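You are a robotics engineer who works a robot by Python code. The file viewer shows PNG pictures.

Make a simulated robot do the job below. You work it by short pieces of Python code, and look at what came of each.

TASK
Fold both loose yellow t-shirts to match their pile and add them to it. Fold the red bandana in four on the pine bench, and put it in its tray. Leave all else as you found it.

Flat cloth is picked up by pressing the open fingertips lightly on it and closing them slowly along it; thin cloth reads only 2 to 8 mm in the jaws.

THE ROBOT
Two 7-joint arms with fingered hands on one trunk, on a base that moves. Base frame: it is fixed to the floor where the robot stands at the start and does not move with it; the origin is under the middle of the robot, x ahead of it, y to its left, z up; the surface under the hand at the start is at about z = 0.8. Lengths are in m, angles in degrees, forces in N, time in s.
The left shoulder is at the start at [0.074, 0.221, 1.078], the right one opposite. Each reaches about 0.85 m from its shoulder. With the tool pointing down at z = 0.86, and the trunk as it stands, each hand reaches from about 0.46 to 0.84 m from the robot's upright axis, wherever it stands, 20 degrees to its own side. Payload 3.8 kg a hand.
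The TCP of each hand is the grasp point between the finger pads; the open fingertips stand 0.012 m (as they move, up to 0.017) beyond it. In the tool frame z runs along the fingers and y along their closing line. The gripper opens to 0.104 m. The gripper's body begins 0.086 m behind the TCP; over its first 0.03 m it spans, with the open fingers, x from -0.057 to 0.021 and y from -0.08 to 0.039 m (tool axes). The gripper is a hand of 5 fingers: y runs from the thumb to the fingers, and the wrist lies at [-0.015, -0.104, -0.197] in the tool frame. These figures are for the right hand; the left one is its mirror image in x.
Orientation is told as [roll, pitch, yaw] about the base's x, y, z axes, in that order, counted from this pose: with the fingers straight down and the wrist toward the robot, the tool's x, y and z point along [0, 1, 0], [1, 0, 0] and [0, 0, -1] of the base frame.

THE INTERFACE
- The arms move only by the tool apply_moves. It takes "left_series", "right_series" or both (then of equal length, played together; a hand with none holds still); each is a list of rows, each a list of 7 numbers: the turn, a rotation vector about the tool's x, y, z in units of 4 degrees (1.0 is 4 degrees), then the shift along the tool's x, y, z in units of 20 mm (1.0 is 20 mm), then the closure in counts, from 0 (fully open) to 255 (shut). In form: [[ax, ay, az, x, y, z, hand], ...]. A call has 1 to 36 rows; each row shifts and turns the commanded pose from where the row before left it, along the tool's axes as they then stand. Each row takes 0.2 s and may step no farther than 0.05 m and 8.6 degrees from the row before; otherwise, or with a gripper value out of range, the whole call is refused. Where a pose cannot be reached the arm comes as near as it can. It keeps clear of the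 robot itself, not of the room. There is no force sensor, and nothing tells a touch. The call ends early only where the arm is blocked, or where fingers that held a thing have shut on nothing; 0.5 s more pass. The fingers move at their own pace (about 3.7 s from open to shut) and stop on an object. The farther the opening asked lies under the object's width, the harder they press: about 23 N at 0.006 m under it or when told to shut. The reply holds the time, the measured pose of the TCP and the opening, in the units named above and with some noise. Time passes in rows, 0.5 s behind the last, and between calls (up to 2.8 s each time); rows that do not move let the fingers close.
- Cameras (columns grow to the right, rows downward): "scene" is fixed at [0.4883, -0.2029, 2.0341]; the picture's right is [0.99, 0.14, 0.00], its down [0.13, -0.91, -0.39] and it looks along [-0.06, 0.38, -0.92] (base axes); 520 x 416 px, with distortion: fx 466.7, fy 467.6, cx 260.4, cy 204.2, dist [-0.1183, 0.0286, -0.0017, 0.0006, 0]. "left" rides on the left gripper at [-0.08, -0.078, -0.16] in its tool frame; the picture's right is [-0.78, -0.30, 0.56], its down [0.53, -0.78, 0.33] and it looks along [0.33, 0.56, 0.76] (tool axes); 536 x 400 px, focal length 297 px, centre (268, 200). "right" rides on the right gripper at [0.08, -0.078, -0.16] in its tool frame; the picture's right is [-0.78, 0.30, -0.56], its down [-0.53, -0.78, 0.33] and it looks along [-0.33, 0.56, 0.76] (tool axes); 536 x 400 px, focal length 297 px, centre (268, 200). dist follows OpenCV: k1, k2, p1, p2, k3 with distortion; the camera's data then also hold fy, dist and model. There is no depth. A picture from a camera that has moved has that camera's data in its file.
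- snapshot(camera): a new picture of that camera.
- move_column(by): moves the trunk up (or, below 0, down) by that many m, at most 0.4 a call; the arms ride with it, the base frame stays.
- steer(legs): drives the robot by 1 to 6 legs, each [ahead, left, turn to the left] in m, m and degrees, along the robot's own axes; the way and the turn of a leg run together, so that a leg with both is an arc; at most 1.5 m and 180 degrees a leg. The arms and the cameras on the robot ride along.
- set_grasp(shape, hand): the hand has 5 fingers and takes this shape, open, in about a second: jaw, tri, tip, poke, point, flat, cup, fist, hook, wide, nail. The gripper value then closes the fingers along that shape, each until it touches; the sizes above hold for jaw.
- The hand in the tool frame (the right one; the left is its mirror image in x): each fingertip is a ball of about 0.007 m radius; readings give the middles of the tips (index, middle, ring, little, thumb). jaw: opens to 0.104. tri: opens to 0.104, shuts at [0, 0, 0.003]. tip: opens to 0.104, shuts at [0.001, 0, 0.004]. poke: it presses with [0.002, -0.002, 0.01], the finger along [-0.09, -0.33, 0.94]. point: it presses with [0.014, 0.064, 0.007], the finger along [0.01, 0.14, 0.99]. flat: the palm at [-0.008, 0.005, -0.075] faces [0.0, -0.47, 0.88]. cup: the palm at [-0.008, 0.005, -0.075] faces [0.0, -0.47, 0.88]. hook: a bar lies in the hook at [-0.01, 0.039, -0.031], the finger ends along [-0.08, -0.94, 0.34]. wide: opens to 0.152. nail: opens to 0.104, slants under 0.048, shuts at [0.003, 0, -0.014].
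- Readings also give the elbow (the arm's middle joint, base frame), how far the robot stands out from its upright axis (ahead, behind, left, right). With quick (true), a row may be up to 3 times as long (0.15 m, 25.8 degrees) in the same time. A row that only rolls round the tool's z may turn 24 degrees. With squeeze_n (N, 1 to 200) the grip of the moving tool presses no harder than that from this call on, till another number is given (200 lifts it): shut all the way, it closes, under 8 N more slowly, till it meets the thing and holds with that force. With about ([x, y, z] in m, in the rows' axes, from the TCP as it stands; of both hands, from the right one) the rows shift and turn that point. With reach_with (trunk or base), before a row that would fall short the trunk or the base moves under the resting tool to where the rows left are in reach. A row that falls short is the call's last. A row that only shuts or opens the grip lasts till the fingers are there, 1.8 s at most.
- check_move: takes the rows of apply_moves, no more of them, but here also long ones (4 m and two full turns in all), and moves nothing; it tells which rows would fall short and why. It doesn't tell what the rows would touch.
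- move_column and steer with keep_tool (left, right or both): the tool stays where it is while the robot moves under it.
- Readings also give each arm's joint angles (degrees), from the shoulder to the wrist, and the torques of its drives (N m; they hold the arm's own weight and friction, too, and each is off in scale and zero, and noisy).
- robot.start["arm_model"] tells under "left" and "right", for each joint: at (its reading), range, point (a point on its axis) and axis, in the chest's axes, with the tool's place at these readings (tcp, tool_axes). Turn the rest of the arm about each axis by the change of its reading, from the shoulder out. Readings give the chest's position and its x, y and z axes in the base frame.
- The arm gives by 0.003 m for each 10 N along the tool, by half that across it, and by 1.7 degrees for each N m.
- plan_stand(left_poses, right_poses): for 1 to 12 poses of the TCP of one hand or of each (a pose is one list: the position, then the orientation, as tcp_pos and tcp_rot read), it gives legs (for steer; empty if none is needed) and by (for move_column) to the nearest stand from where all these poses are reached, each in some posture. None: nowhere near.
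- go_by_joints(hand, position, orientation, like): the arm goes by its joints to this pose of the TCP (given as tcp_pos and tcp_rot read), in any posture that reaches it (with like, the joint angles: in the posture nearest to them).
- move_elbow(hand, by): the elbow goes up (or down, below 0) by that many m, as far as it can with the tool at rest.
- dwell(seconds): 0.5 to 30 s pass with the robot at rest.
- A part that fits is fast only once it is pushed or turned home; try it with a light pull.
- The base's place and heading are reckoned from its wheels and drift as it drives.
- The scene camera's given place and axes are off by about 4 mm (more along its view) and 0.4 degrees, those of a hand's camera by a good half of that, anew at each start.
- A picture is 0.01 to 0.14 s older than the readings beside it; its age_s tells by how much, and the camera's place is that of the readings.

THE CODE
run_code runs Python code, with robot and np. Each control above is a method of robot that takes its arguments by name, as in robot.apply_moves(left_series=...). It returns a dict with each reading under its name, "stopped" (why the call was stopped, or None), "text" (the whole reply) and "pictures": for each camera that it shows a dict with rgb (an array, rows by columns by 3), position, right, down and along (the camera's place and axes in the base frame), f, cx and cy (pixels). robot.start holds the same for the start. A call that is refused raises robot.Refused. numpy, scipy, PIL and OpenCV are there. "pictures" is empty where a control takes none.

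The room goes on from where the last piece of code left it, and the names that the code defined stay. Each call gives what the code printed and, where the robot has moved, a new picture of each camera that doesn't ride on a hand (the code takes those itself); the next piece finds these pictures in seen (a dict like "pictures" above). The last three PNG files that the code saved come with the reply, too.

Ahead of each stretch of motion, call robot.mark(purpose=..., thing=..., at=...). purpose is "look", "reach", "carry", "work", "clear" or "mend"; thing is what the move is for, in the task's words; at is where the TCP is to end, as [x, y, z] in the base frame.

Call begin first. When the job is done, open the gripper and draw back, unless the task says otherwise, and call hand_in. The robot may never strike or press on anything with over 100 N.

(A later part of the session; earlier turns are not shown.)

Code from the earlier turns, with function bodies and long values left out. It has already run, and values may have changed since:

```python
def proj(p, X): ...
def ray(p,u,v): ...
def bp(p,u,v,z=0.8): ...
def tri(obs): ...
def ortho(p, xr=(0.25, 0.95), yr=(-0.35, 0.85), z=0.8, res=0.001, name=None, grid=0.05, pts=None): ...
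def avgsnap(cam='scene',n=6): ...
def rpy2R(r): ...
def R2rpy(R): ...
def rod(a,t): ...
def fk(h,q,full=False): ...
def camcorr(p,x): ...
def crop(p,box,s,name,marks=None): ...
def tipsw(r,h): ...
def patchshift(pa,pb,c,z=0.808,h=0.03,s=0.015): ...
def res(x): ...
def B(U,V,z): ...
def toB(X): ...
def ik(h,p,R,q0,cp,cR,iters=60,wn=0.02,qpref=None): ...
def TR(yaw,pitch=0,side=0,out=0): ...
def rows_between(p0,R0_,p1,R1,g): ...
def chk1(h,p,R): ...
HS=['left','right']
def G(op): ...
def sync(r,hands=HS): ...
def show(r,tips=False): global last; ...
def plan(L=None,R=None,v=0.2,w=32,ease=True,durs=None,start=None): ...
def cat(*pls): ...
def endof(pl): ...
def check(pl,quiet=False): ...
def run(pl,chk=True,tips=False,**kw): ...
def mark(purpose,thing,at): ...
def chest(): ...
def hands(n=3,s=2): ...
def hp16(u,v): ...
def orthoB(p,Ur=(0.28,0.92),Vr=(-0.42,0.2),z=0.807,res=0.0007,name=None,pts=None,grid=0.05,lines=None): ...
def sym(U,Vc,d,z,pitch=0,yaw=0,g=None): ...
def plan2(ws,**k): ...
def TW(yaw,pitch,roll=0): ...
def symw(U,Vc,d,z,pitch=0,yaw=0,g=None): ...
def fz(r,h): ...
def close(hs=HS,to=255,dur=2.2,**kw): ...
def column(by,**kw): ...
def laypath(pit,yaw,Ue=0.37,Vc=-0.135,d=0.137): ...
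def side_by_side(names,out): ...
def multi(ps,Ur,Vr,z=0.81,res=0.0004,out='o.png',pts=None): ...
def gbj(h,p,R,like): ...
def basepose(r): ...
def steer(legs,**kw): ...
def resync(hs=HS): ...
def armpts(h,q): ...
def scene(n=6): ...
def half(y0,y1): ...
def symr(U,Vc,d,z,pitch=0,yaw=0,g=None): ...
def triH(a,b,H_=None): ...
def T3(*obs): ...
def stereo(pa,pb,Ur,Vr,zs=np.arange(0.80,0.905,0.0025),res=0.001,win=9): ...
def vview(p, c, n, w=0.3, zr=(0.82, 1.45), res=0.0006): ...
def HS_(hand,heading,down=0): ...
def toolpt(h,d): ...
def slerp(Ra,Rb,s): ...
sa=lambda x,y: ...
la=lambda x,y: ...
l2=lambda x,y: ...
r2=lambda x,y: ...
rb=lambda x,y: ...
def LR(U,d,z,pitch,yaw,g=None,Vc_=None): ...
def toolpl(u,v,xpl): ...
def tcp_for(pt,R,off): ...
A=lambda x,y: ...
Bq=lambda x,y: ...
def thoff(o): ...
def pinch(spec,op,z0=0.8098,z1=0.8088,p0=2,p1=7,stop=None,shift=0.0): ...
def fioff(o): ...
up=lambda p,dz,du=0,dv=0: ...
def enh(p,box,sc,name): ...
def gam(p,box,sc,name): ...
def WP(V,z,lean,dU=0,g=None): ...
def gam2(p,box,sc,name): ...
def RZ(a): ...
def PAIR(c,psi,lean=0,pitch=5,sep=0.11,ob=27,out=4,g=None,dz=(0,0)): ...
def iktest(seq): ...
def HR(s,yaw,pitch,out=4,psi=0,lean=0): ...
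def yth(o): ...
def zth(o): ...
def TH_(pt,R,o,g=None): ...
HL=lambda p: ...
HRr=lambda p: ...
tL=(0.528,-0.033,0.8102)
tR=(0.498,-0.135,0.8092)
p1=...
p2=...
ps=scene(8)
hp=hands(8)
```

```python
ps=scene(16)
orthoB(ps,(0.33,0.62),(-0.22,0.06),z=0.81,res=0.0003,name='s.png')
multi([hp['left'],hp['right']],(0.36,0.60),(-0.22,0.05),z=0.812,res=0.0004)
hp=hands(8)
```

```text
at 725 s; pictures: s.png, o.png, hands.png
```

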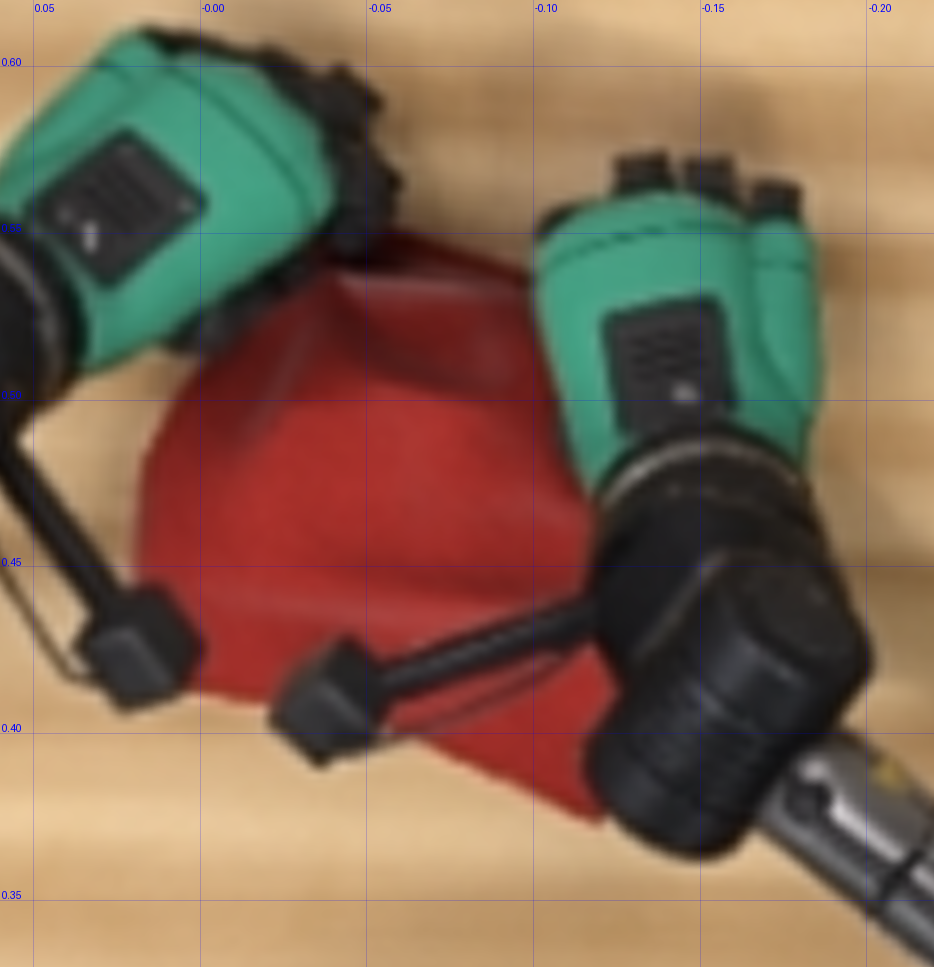

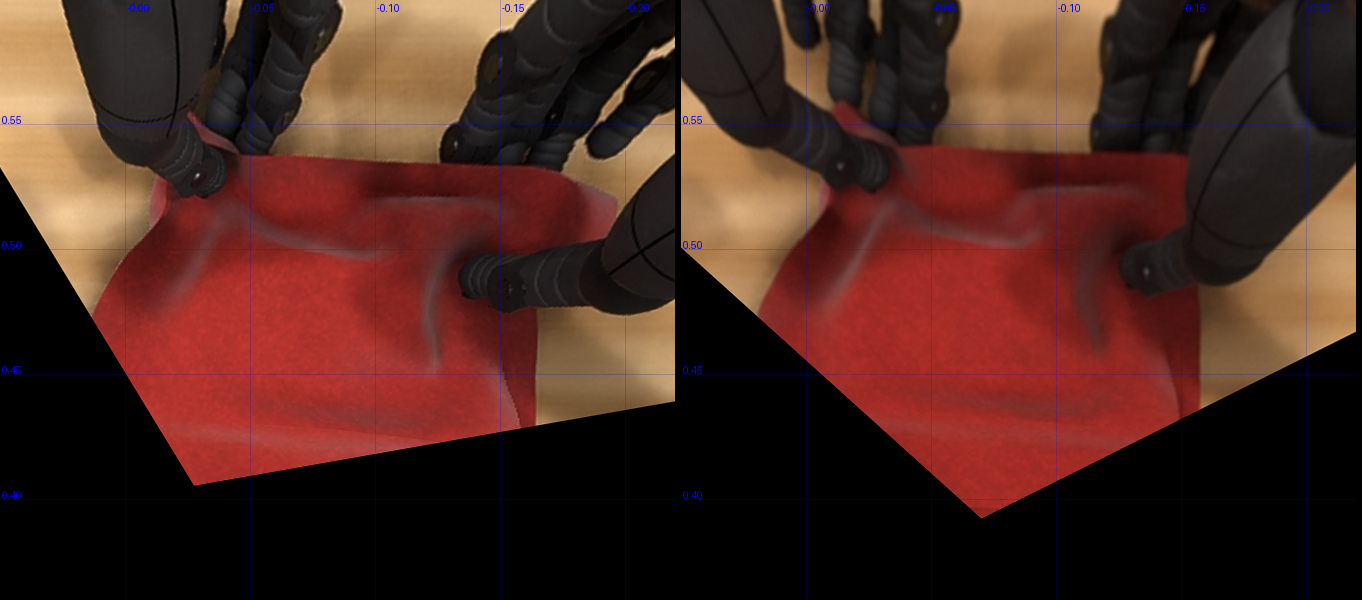

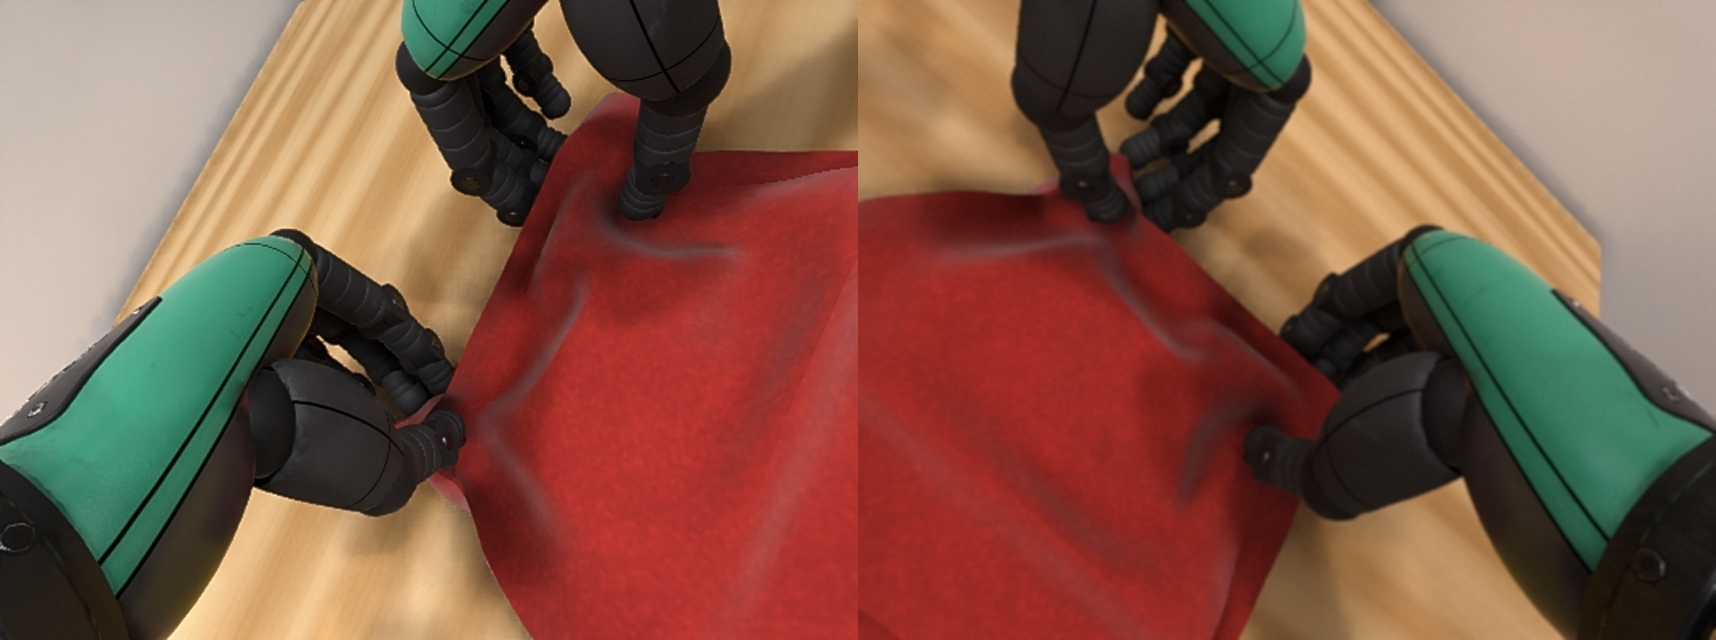

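```python
tL=(0.5315,-0.0355,0.8100); tR=(0.4925,-0.135,0.8088)
wl=TH_(tL,HL(6),0,255); wr=TH_(tR,HRr(6),0,255); print(np.round(wl[0],4),np.round(wr[0],4))
pl=plan(L=[(wl[0],wl[1],None)],R=[(wr[0],wr[1],None)],durs=[0.6],ease=False)
for h in HS:
    for row in pl[h]['rows']: row[6]=255
    pl[h]['g'][:]=255
p2=plan(L=[(None,None,255)],R=[(None,None,255)],durs=[0.8],ease=False,start=endof(pl))
r=run(cat(pl,p2),chk=False,tips=True)
ps=scene(8)
hp=hands(6)
orthoB(ps,(0.33,0.62),(-0.22,0.06),z=0.81,res=0.0003,name='s.png')
```

```text
[ 0.5322 -0.0362  0.8101] [ 0.4935 -0.1348  0.8089]
t 727.0 stopped None chest [-0.0065, 0.067, 1.0868] base [-0.0384, 0.0624, 10.9]
  left B [ 0.531  -0.0369  0.8135] err mm [-1.2 -0.7  3.4] deg [-0.2  0.4  0.8] gap 0.0033 q [66.0, 14.6, -59.3, 91.6, 42.7, -65.1, 19.8] tq [12.64, 0.02, 5.06, 2.59, -0.51, -0.2, 0.01]
     tips [[-0.0103, 0.0089, 0.0042], [0.0121, 0.0085, 0.0024], [0.0277, 0.0044, 0.0009], [0.0428, 0.0063, -0.0118], [-0.0025, -0.001, -0.0002]]
  right B [ 0.4936 -0.1324  0.8144] err mm [0.1 2.4 5.5] deg [-0.3  0.3  0. ] gap 0.0 q [72.5, 72.0, -72.1, 124.6, 45.6, -52.8, 53.9] tq [6.47, 3.79, 1.2, 1.65, 0.0, -0.93, -0.19]
     tips [[0.0065, 0.0073, 0.006], [-0.011, 0.0065, 0.0056], [-0.0279, 0.0002, -0.0002], [-0.0435, 0.0015, -0.0118], [0.0015, -0.0053, 0.0021]]
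at 727 s; pictures: scene, hands.png, s.png
```

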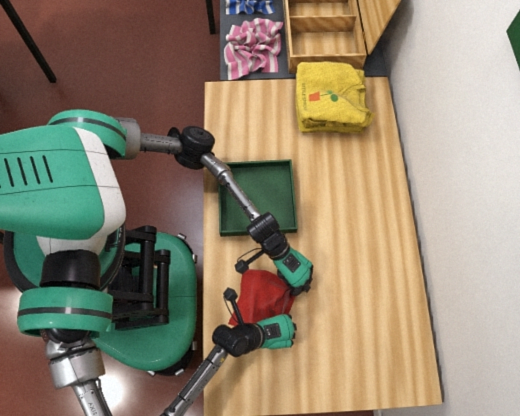

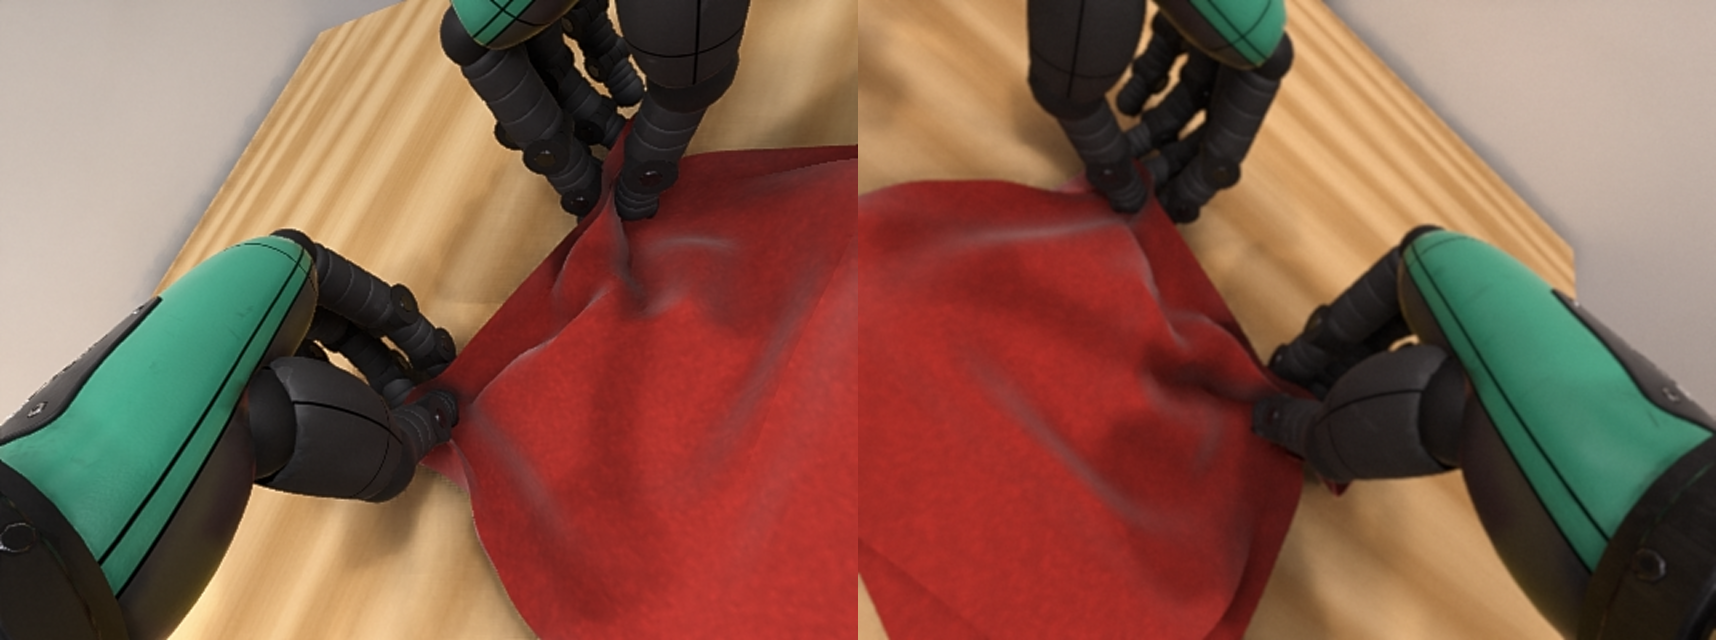

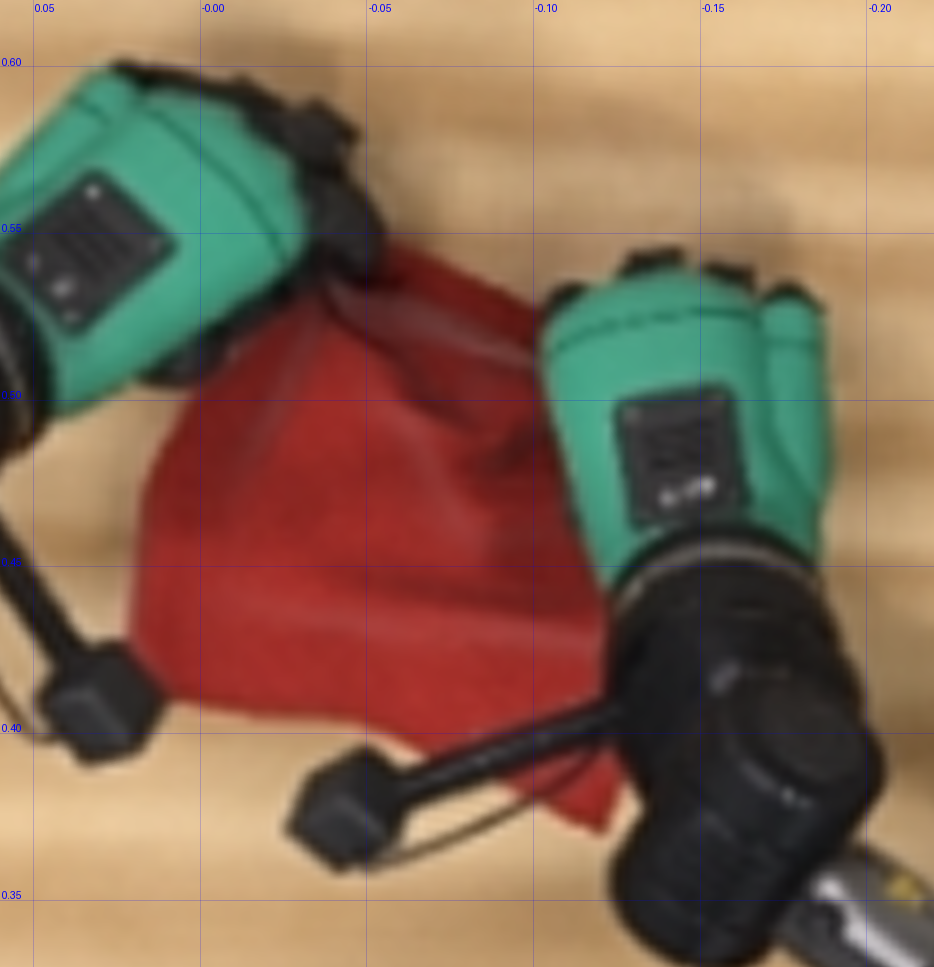

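```python
pl=plan(L=[((0.524,-0.032,0.865),HL(6),None)],R=[((0.488,-0.135,0.865),HRr(6),None)],v=0.06)
r=run(pl,tips=True)
ps=scene(12)
hp=hands(6)
orthoB(ps,(0.33,0.62),(-0.22,0.06),z=0.81,res=0.0003,name='s.png')
```

```text
t 729.1 stopped None chest [-0.0055, 0.0668, 1.086] base [-0.0384, 0.0624, 10.9]
  left B [ 0.5227 -0.0336  0.8652] err mm [-1.3 -1.6  0.2] deg [0.  0.2 0.6] gap 0.0013 q [69.7, 14.7, -56.4, 96.0, 45.4, -72.1, 21.8] tq [15.01, 0.58, 7.31, 2.74, -1.07, -0.06, -0.03]
     tips [[-0.0019, 0.0117, 0.0048], [0.0102, 0.0055, 0.0032], [0.0279, 0.0019, 0.0001], [0.0431, 0.0036, -0.0124], [-0.0005, 0.0005, 0.0002]]
  right B [ 0.4879 -0.1325  0.8649] err mm [-0.1  2.5 -0.1] deg [-0.   0.2  0. ] gap 0.0 q [80.0, 74.0, -70.9, 127.8, 54.1, -58.1, 51.5] tq [10.0, 4.51, 5.46, 0.78, -0.82, -0.6, -0.2]
     tips [[0.0058, 0.0087, 0.0068], [-0.0135, 0.0029, 0.0048], [-0.0279, 0.0002, -0.0002], [-0.0435, 0.0015, -0.0118], [0.0027, -0.0052, 0.0026]]
at 729 s; pictures: scene, hands.png, s.png
```

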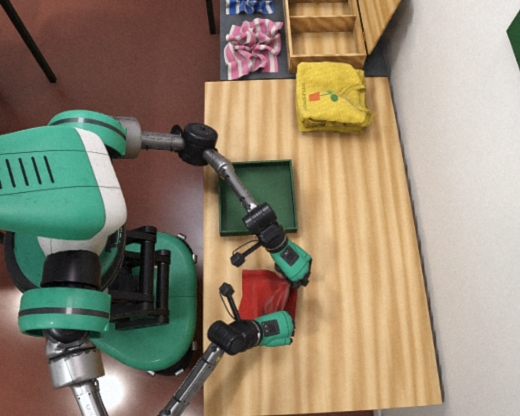

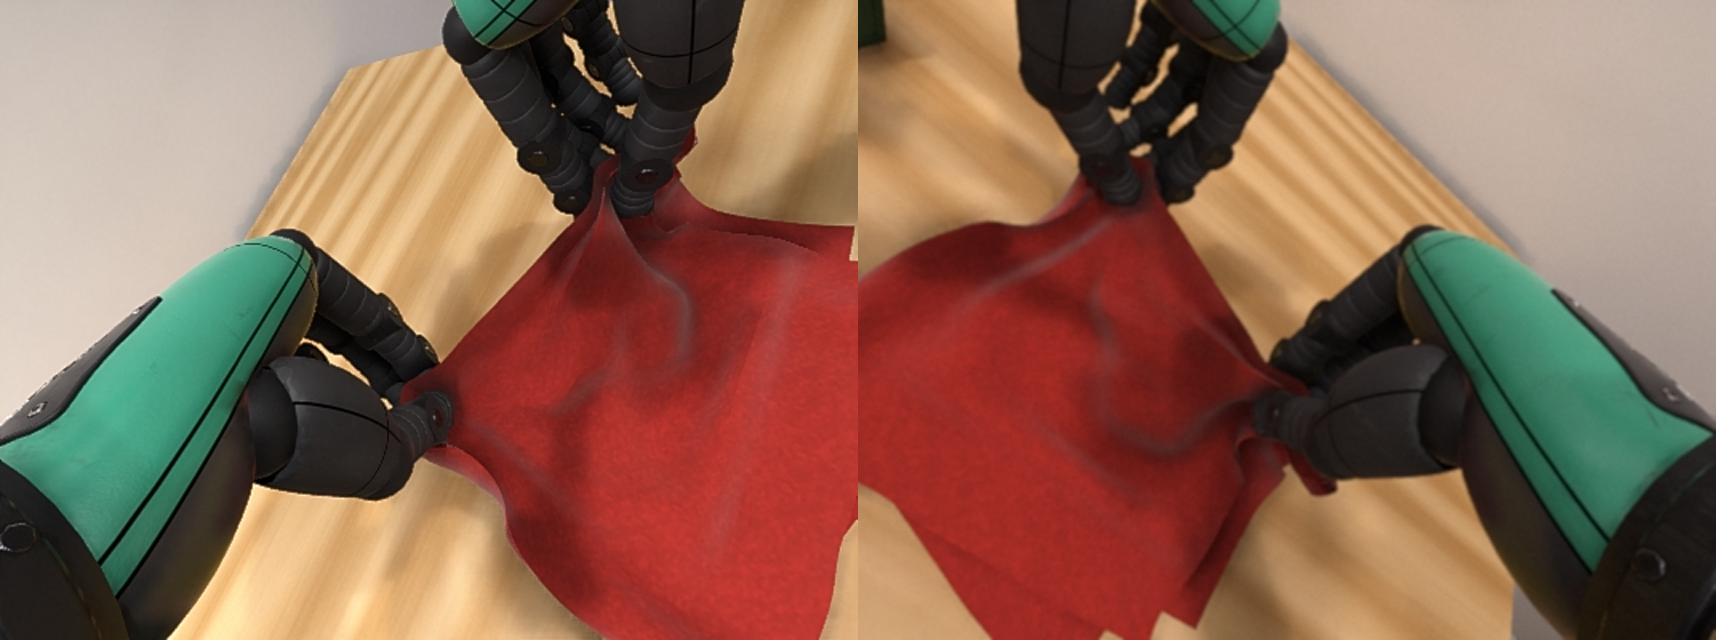

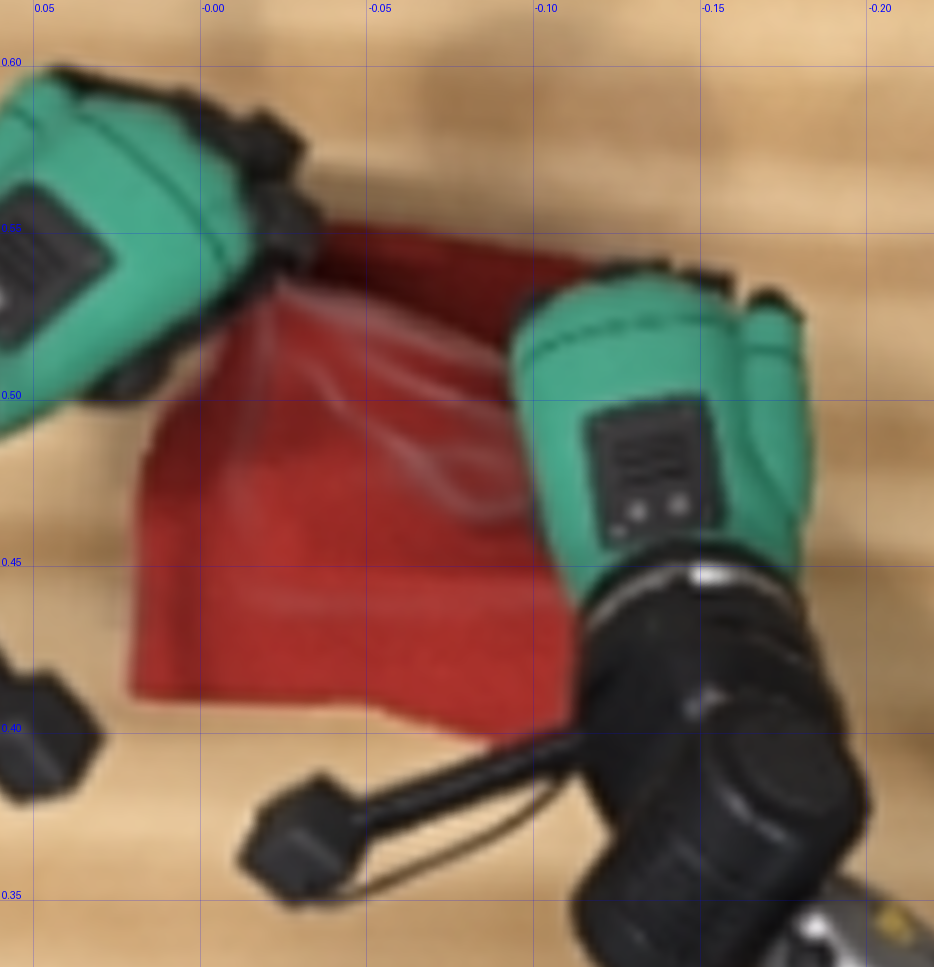

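```python
hp=hands(10)
multi([hp['left'],hp['right']],(0.34,0.58),(-0.21,0.06),z=0.806,res=0.0004)
gam2(hp['right'],(0,230,330,400),4,'b.png')
gam2(hp['left'],(380,100,536,400),4,'a.png')
```

```text
at 729 s; pictures: o.png, b.png, a.png
```

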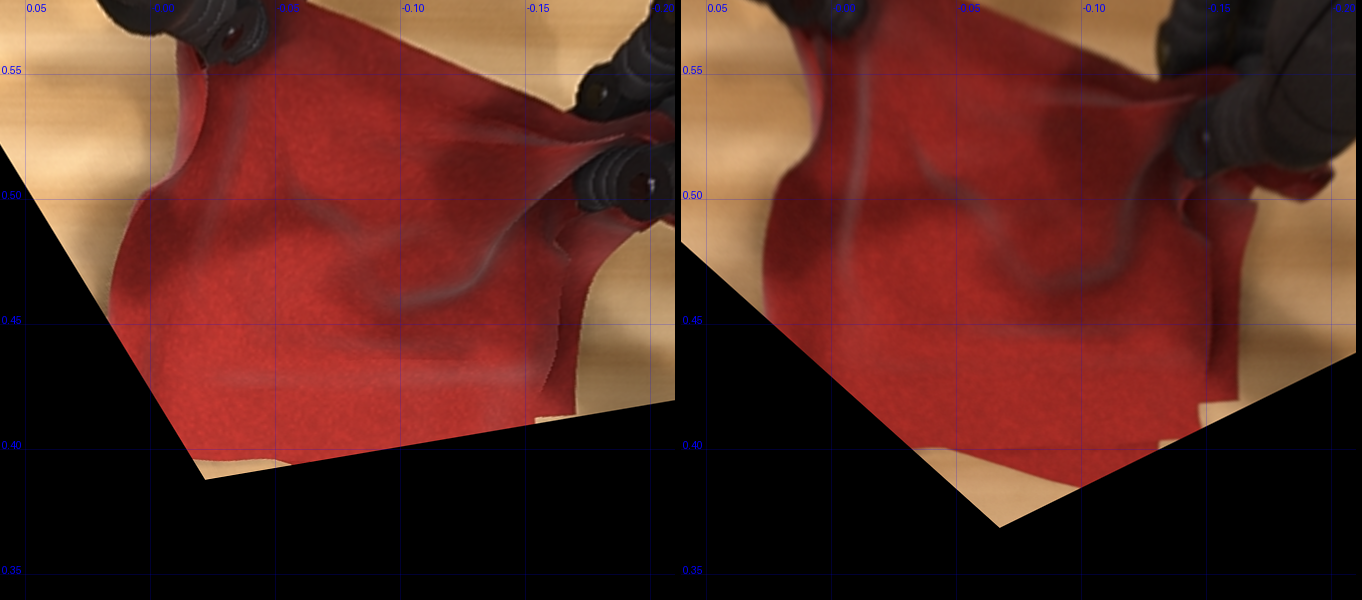

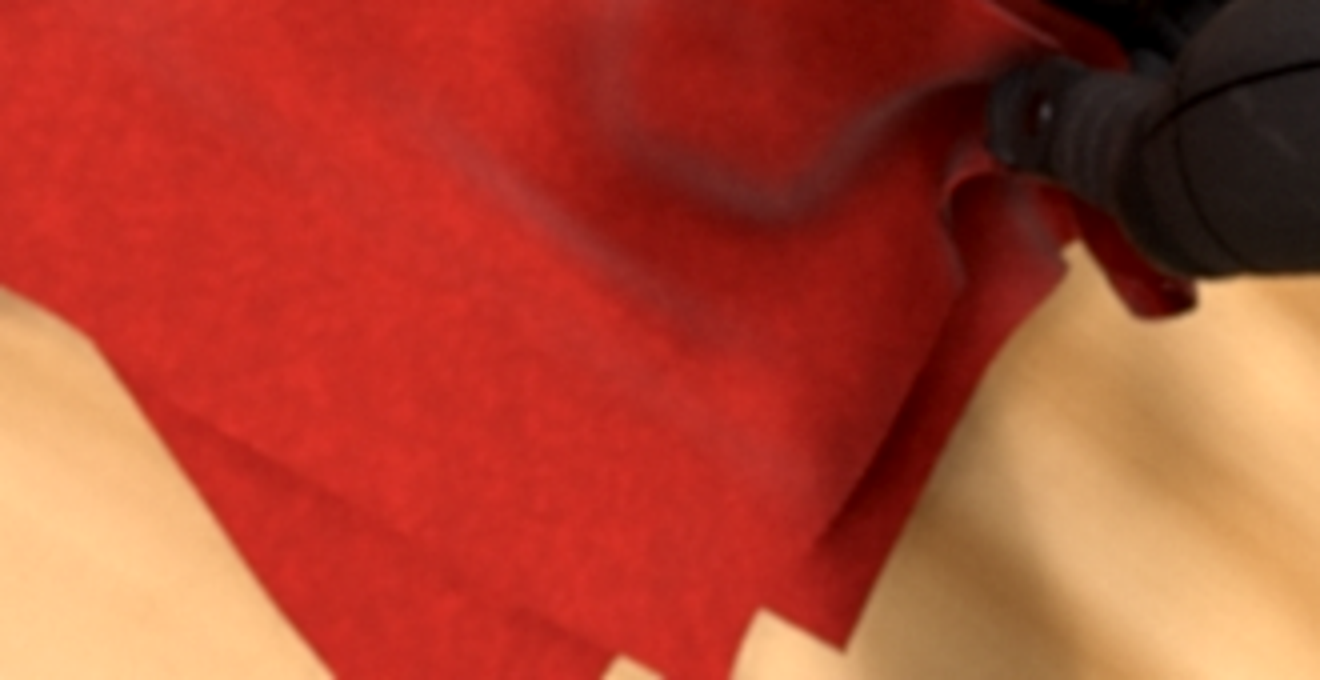

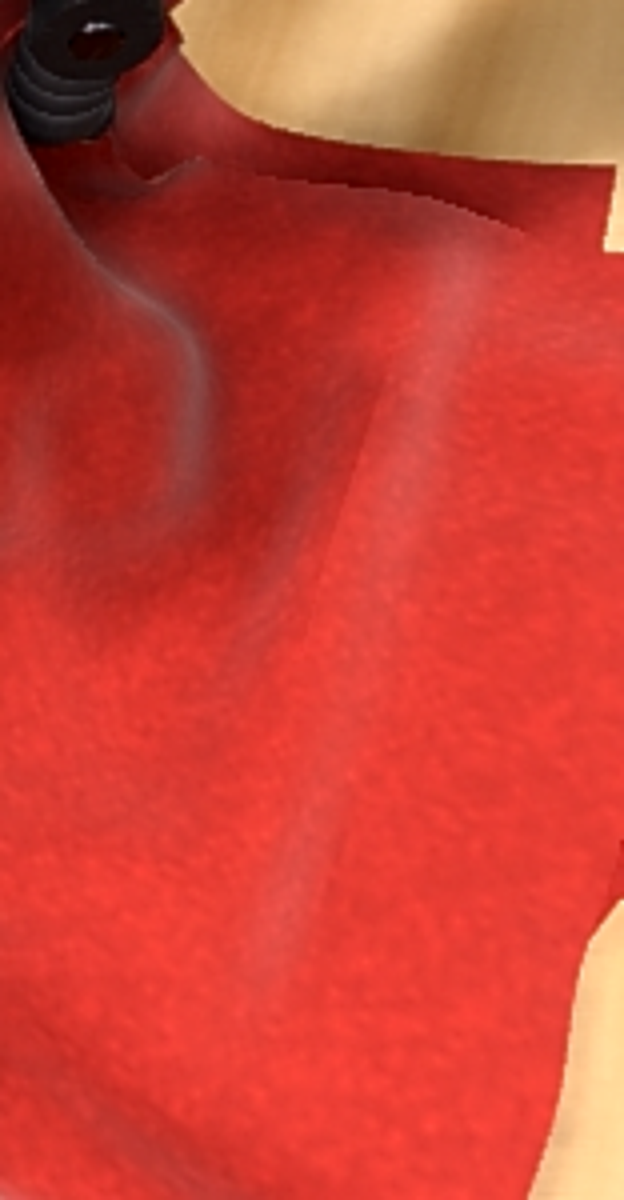

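```python
mark('mend','red bandana',(0.535,-0.033,0.815))
tL=(0.536,-0.031,0.8145); tR=(0.511,-0.137,0.8145)
p1=plan(L=[TH_(tL,HL(-6),0,255)],R=[TH_(tR,HRr(-6),0,255)],v=0.06)
p2=plan(L=[TH_(tL,HL(-6),0.015),TH_(up(tL,0.002),HL(-4),0.036)],R=[TH_(tR,HRr(-6),0.015),TH_(up(tR,0.002),HRr(-4),0.036)],durs=[0.5,0.7],ease=False,start=endof(p1))
p3=plan(L=[((0.556,-0.040,0.868),TW(-62,5),None)],R=[((0.515,-0.128,0.872),TW(28,5),None)],v=0.10,start=endof(p2))
r=run(cat(cat(p1,p2),p3),tips=True)
ps=scene(8)
hp=hands(6)
multi([hp['left'],hp['right']],(0.34,0.60),(-0.22,0.06),z=0.810,res=0.0004)
orthoB(ps,(0.33,0.62),(-0.22,0.06),z=0.81,res=0.0004,name='s.png')
```

```text
t 733.6 stopped None chest [-0.0055, 0.0664, 1.0864] base [-0.0384, 0.0624, 10.9]
  left B [ 0.5565 -0.0403  0.8686] err mm [ 0.5 -0.3  0.6] deg [-0.   0.3  0.6] gap 0.0339 q [75.2, 10.1, -55.1, 79.8, 61.0, -68.9, -8.0] tq [15.46, -1.93, 6.49, 4.4, 0.06, 0.86, 0.21]
     tips [[-0.0065, 0.0254, 0.004], [0.0121, 0.0251, 0.004], [0.0284, 0.0245, 0.0005], [0.0431, 0.0279, -0.0123], [-0.0005, -0.0261, 0.0032]]
  right B [ 0.5149 -0.1267  0.8722] err mm [-0.1  1.3  0.2] deg [-0.1  0.1  0.4] gap 0.0356 q [80.9, 69.1, -68.7, 118.1, 67.5, -54.8, 24.3] tq [11.04, 1.46, 5.87, 1.74, -0.26, 0.8, 0.03]
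     tips [[0.0063, 0.0249, 0.0043], [-0.011, 0.0252, 0.0036], [-0.028, 0.025, 0.0002], [-0.0416, 0.0267, -0.012], [-0.0007, -0.0266, 0.0038]]
at 734 s; pictures: scene, hands.png, o.png, s.png
```

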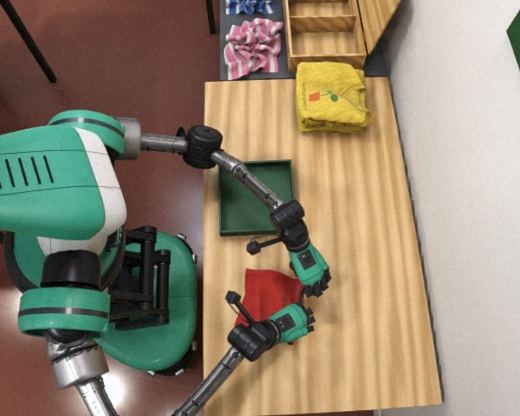

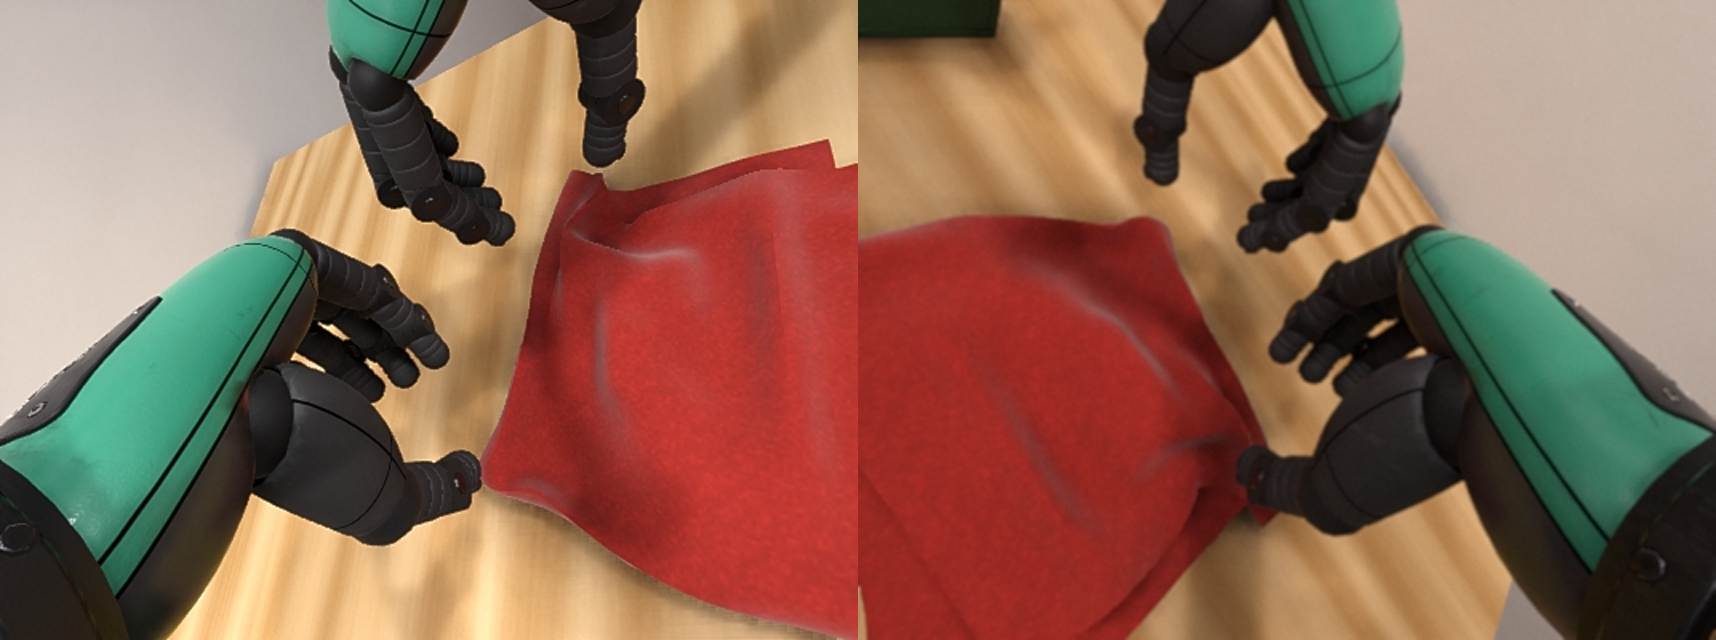

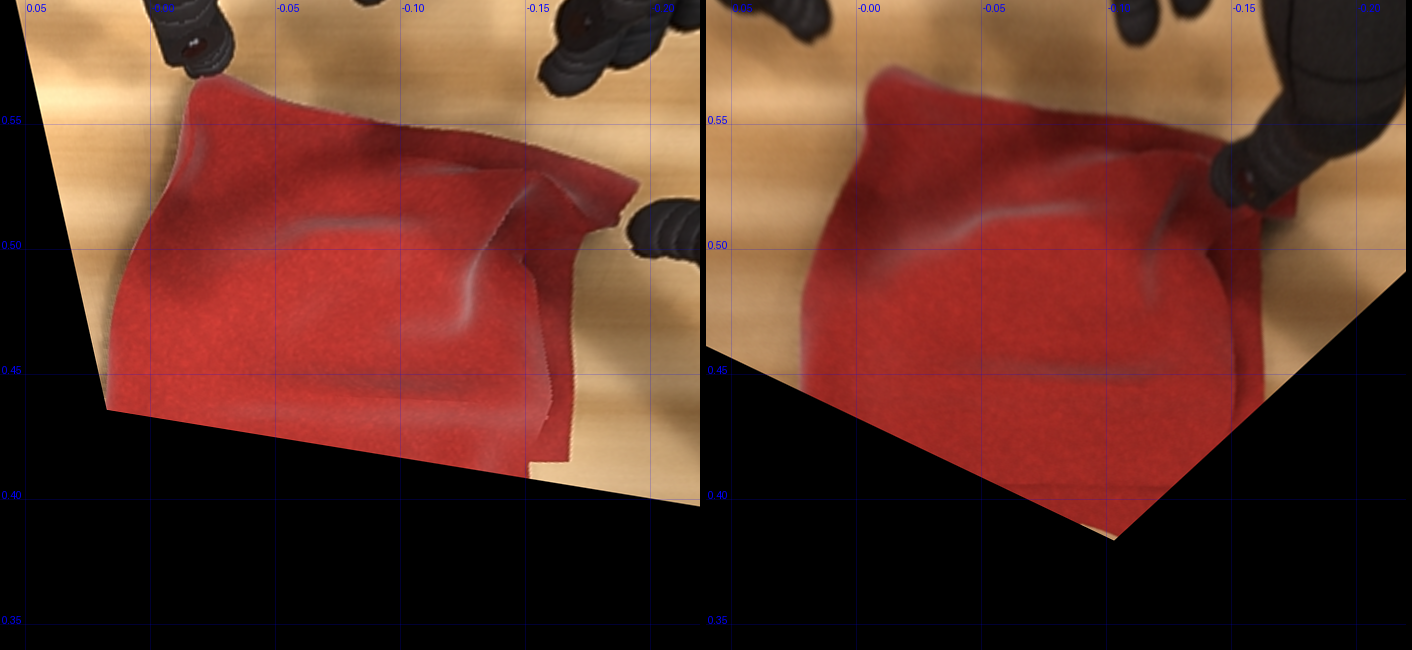

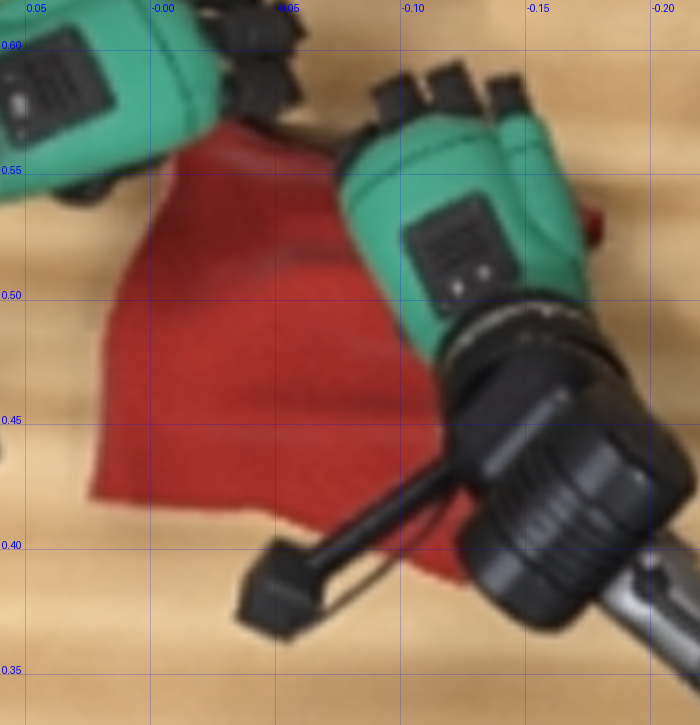

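```python
def yfi(o): return np.interp(o,[0,0.005,0.015,0.02,0.033,0.044,0.051,0.104],[0.008,0.010,0.013,0.016,0.024,0.030,0.0325,0.059])
def FI_(pt,R,o,g=None): return (tcp_for(pt,R,(0,yfi(o),0.004)),R,G(o) if g is None else g)
mark('reach','red bandana',(0.436,0.012,0.813))
YL=-95; YR=86
wl=FI_((0.543,-0.040,0.845),TW(YL,0),0.036); wr=TH_((0.436,-0.009,0.845),TW(YR,0),0.036)
print(np.round(wl[0],3),np.round(wr[0],3))
pl=plan(L=[((0.553,-0.022,0.866),TW(-86,3),None),(wl[0],wl[1],None)],R=[((0.452,-0.07,0.868),TW(60,3),None),(wr[0],wr[1],None)],v=0.14,w=34)
print(check(pl))
cams={'left':[-0.08,-0.078,-0.16],'right':[0.08,-0.078,-0.16]}
for i in range(0,len(pl['left']['p']),2):
    print([ (np.round(toB(pl[h]['p'][i]),3).tolist(),np.round(toB(pl[h]['p'][i]+pl[h]['R'][i]@cams[h]),3).tolist()) for h in HS])
```

```text
[ 0.545 -0.014  0.849] [0.438 0.017 0.848]
check 12 rows: every row is in reach
True
[([0.556, -0.04, 0.868], [0.442, 0.003, 1.021]), ([0.515, -0.128, 0.872], [0.397, -0.1, 1.025])]
[([0.556, -0.037, 0.868], [0.446, 0.015, 1.021]), ([0.503, -0.123, 0.872], [0.383, -0.105, 1.025])]
[([0.555, -0.029, 0.867], [0.456, 0.039, 1.021]), ([0.475, -0.104, 0.871], [0.355, -0.11, 1.025])]
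[([0.553, -0.023, 0.866], [0.466, 0.056, 1.022]), ([0.455, -0.077, 0.869], [0.341, -0.106, 1.024])]
[([0.551, -0.019, 0.862], [0.471, 0.065, 1.019]), ([0.444, -0.043, 0.863], [0.34, -0.094, 1.02])]
[([0.547, -0.015, 0.853], [0.473, 0.07, 1.012]), ([0.438, -0.001, 0.853], [0.347, -0.068, 1.012])]
[([0.545, -0.014, 0.849], [0.472, 0.07, 1.009]), ([0.438, 0.017, 0.848], [0.353, -0.055, 1.008])]
at 734 s; pictures: scene
```

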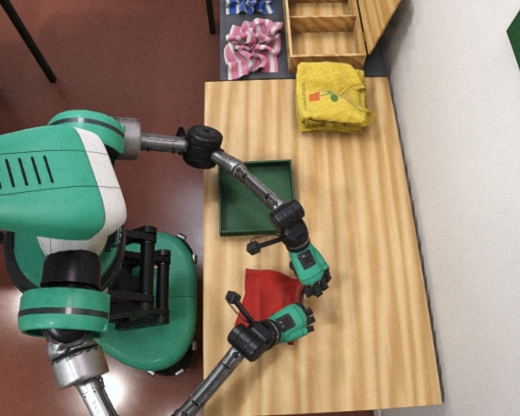

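```python
r=run(pl,tips=True)
ps=scene(8)
hp=hands(8)
pts=[(0.543,-0.040),(0.5475,0.011),(0.436,-0.009),(0.4396,0.042)]
multi([hp['left'],hp['right']],(0.34,0.60),(-0.20,0.08),z=0.815,res=0.0004,pts=pts)
orthoB(ps,(0.33,0.62),(-0.22,0.06),z=0.81,res=0.0004,name='s.png')
```

```text
t 736.6 stopped None chest [-0.0058, 0.0665, 1.0873] base [-0.0384, 0.0624, 10.9]
  left B [ 0.5455 -0.015   0.8502] err mm [ 0.3 -0.5  1.2] deg [-0.   0.4  0.2] gap 0.0339 q [78.9, 5.6, -53.3, 62.7, 80.0, -81.5, -49.7] tq [16.06, -1.66, 5.45, 4.48, 0.49, 0.38, 0.23]
     tips [[-0.0065, 0.0254, 0.004], [0.0121, 0.0251, 0.004], [0.0284, 0.0245, 0.0005], [0.0431, 0.0279, -0.0123], [-0.0005, -0.0261, 0.0032]]
  right B [0.4383 0.0184 0.8486] err mm [0.5 1.5 0.6] deg [-0.1  0.2  0.3] gap 0.0356 q [83.4, 48.0, -73.0, 109.5, 96.5, -63.5, -30.0] tq [12.56, 0.74, 5.95, 3.0, 0.28, 0.82, 0.03]
     tips [[0.0063, 0.0249, 0.0043], [-0.011, 0.0252, 0.0036], [-0.028, 0.025, 0.0002], [-0.0416, 0.0267, -0.012], [-0.0007, -0.0266, 0.0038]]
at 737 s; pictures: scene, hands.png, o.png, s.png
```

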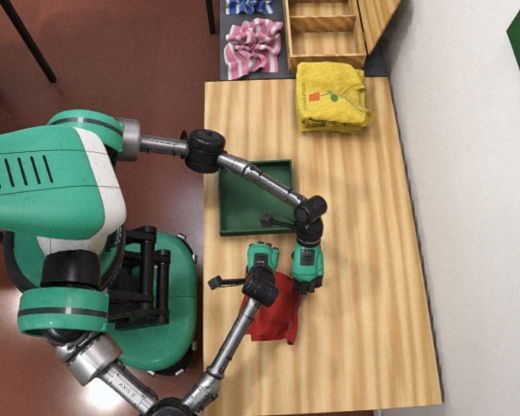

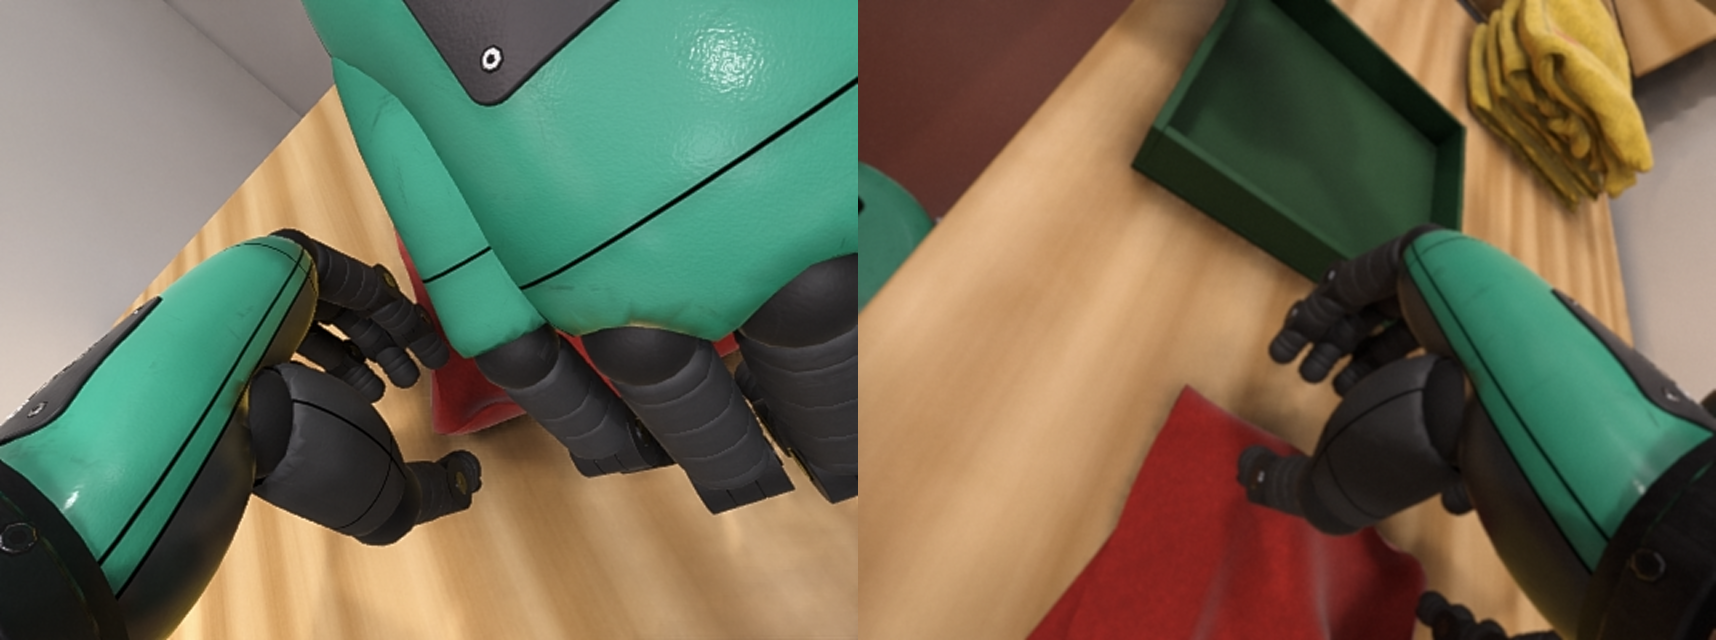

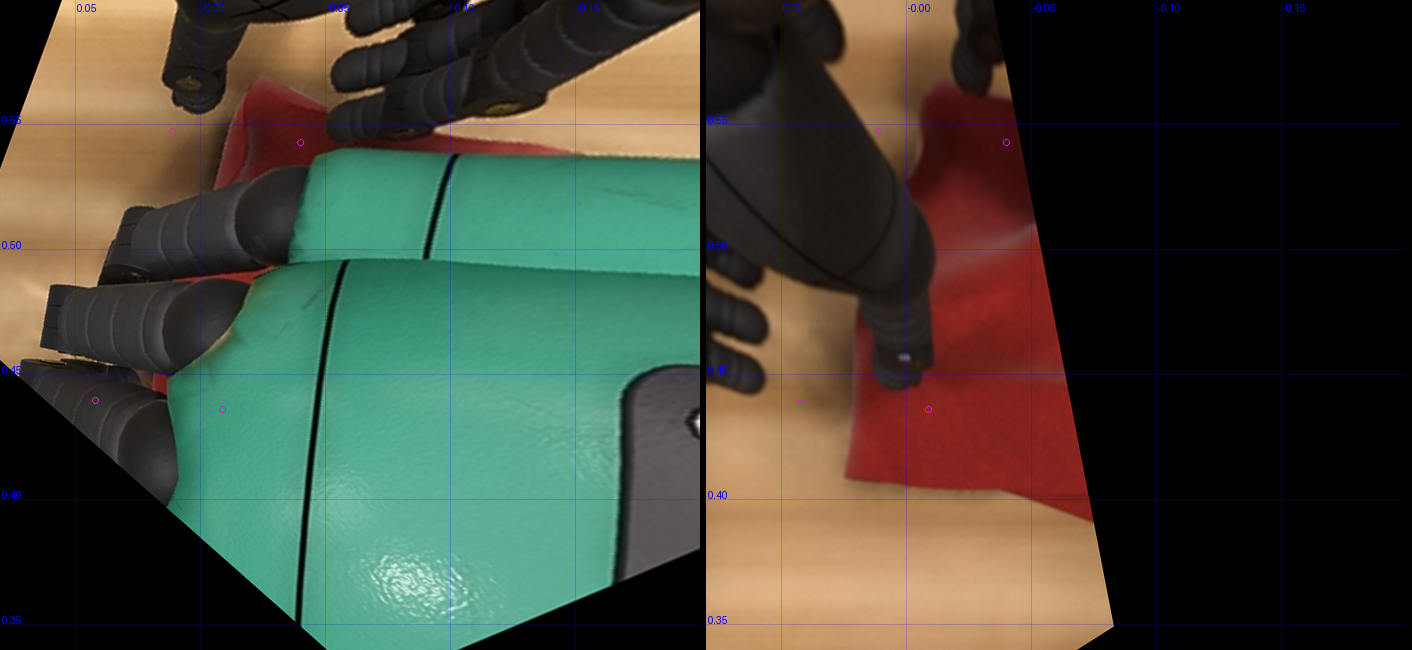

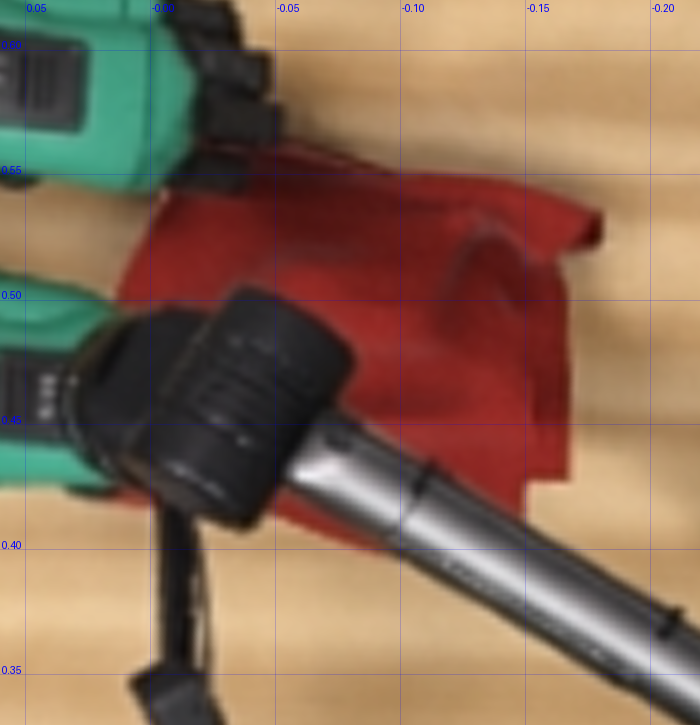

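```python
fL=(0.542,-0.040,0.8108); tR=(0.436,-0.009,0.8098)
p1=plan(L=[FI_(fL,TW(YL,3),0.036)],R=[TH_(tR,TW(YR,-1),0.036)],v=0.06)
p2=plan(L=[FI_(fL,TW(YL,4),0.026),FI_(fL,TW(YL,6),0.017)],R=[TH_(tR,TW(YR,0),0.026),TH_(tR,TW(YR,2),0.017)],durs=[0.7,0.7],ease=False,start=endof(p1))
r=run(cat(p1,p2),tips=True)
hp=hands(8)
gam2(hp['left'],(220,150,420,330),5,'a.png')
gam2(hp['right'],(130,150,400,400),4,'b.png')
```

```text
t 739.6 stopped None chest [-0.0061, 0.0666, 1.0873] base [-0.0384, 0.0624, 10.9]
  left B [ 0.5428 -0.0252  0.815 ] err mm [-0.4  0.3  1.7] deg [0.4 0.5 0.5] gap 0.0123 q [73.4, 5.7, -51.7, 62.1, 81.0, -76.4, -54.7] tq [15.38, -1.98, 4.69, 4.47, 0.5, 0.37, 0.16]
     tips [[-0.0064, 0.012, 0.0029], [0.0108, 0.0144, 0.0032], [0.0277, 0.0105, 0.0001], [0.043, 0.0134, -0.0117], [-0.0001, -0.0081, 0.0015]]
  right B [0.4362 0.0028 0.8127] err mm [-0.5  1.9  0.9] deg [-0.   0.2  0.4] gap 0.0143 q [78.0, 51.2, -73.0, 109.4, 96.4, -59.3, -35.6] tq [11.84, 1.64, 5.28, 2.77, 0.28, 0.39, -0.03]
     tips [[0.0056, 0.013, 0.0027], [-0.0102, 0.014, 0.0034], [-0.0282, 0.0116, 0.0], [-0.0436, 0.013, -0.0117], [0.0016, -0.0005, -0.0016]]
at 740 s; pictures: scene, hands.png, a.png, b.png
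```

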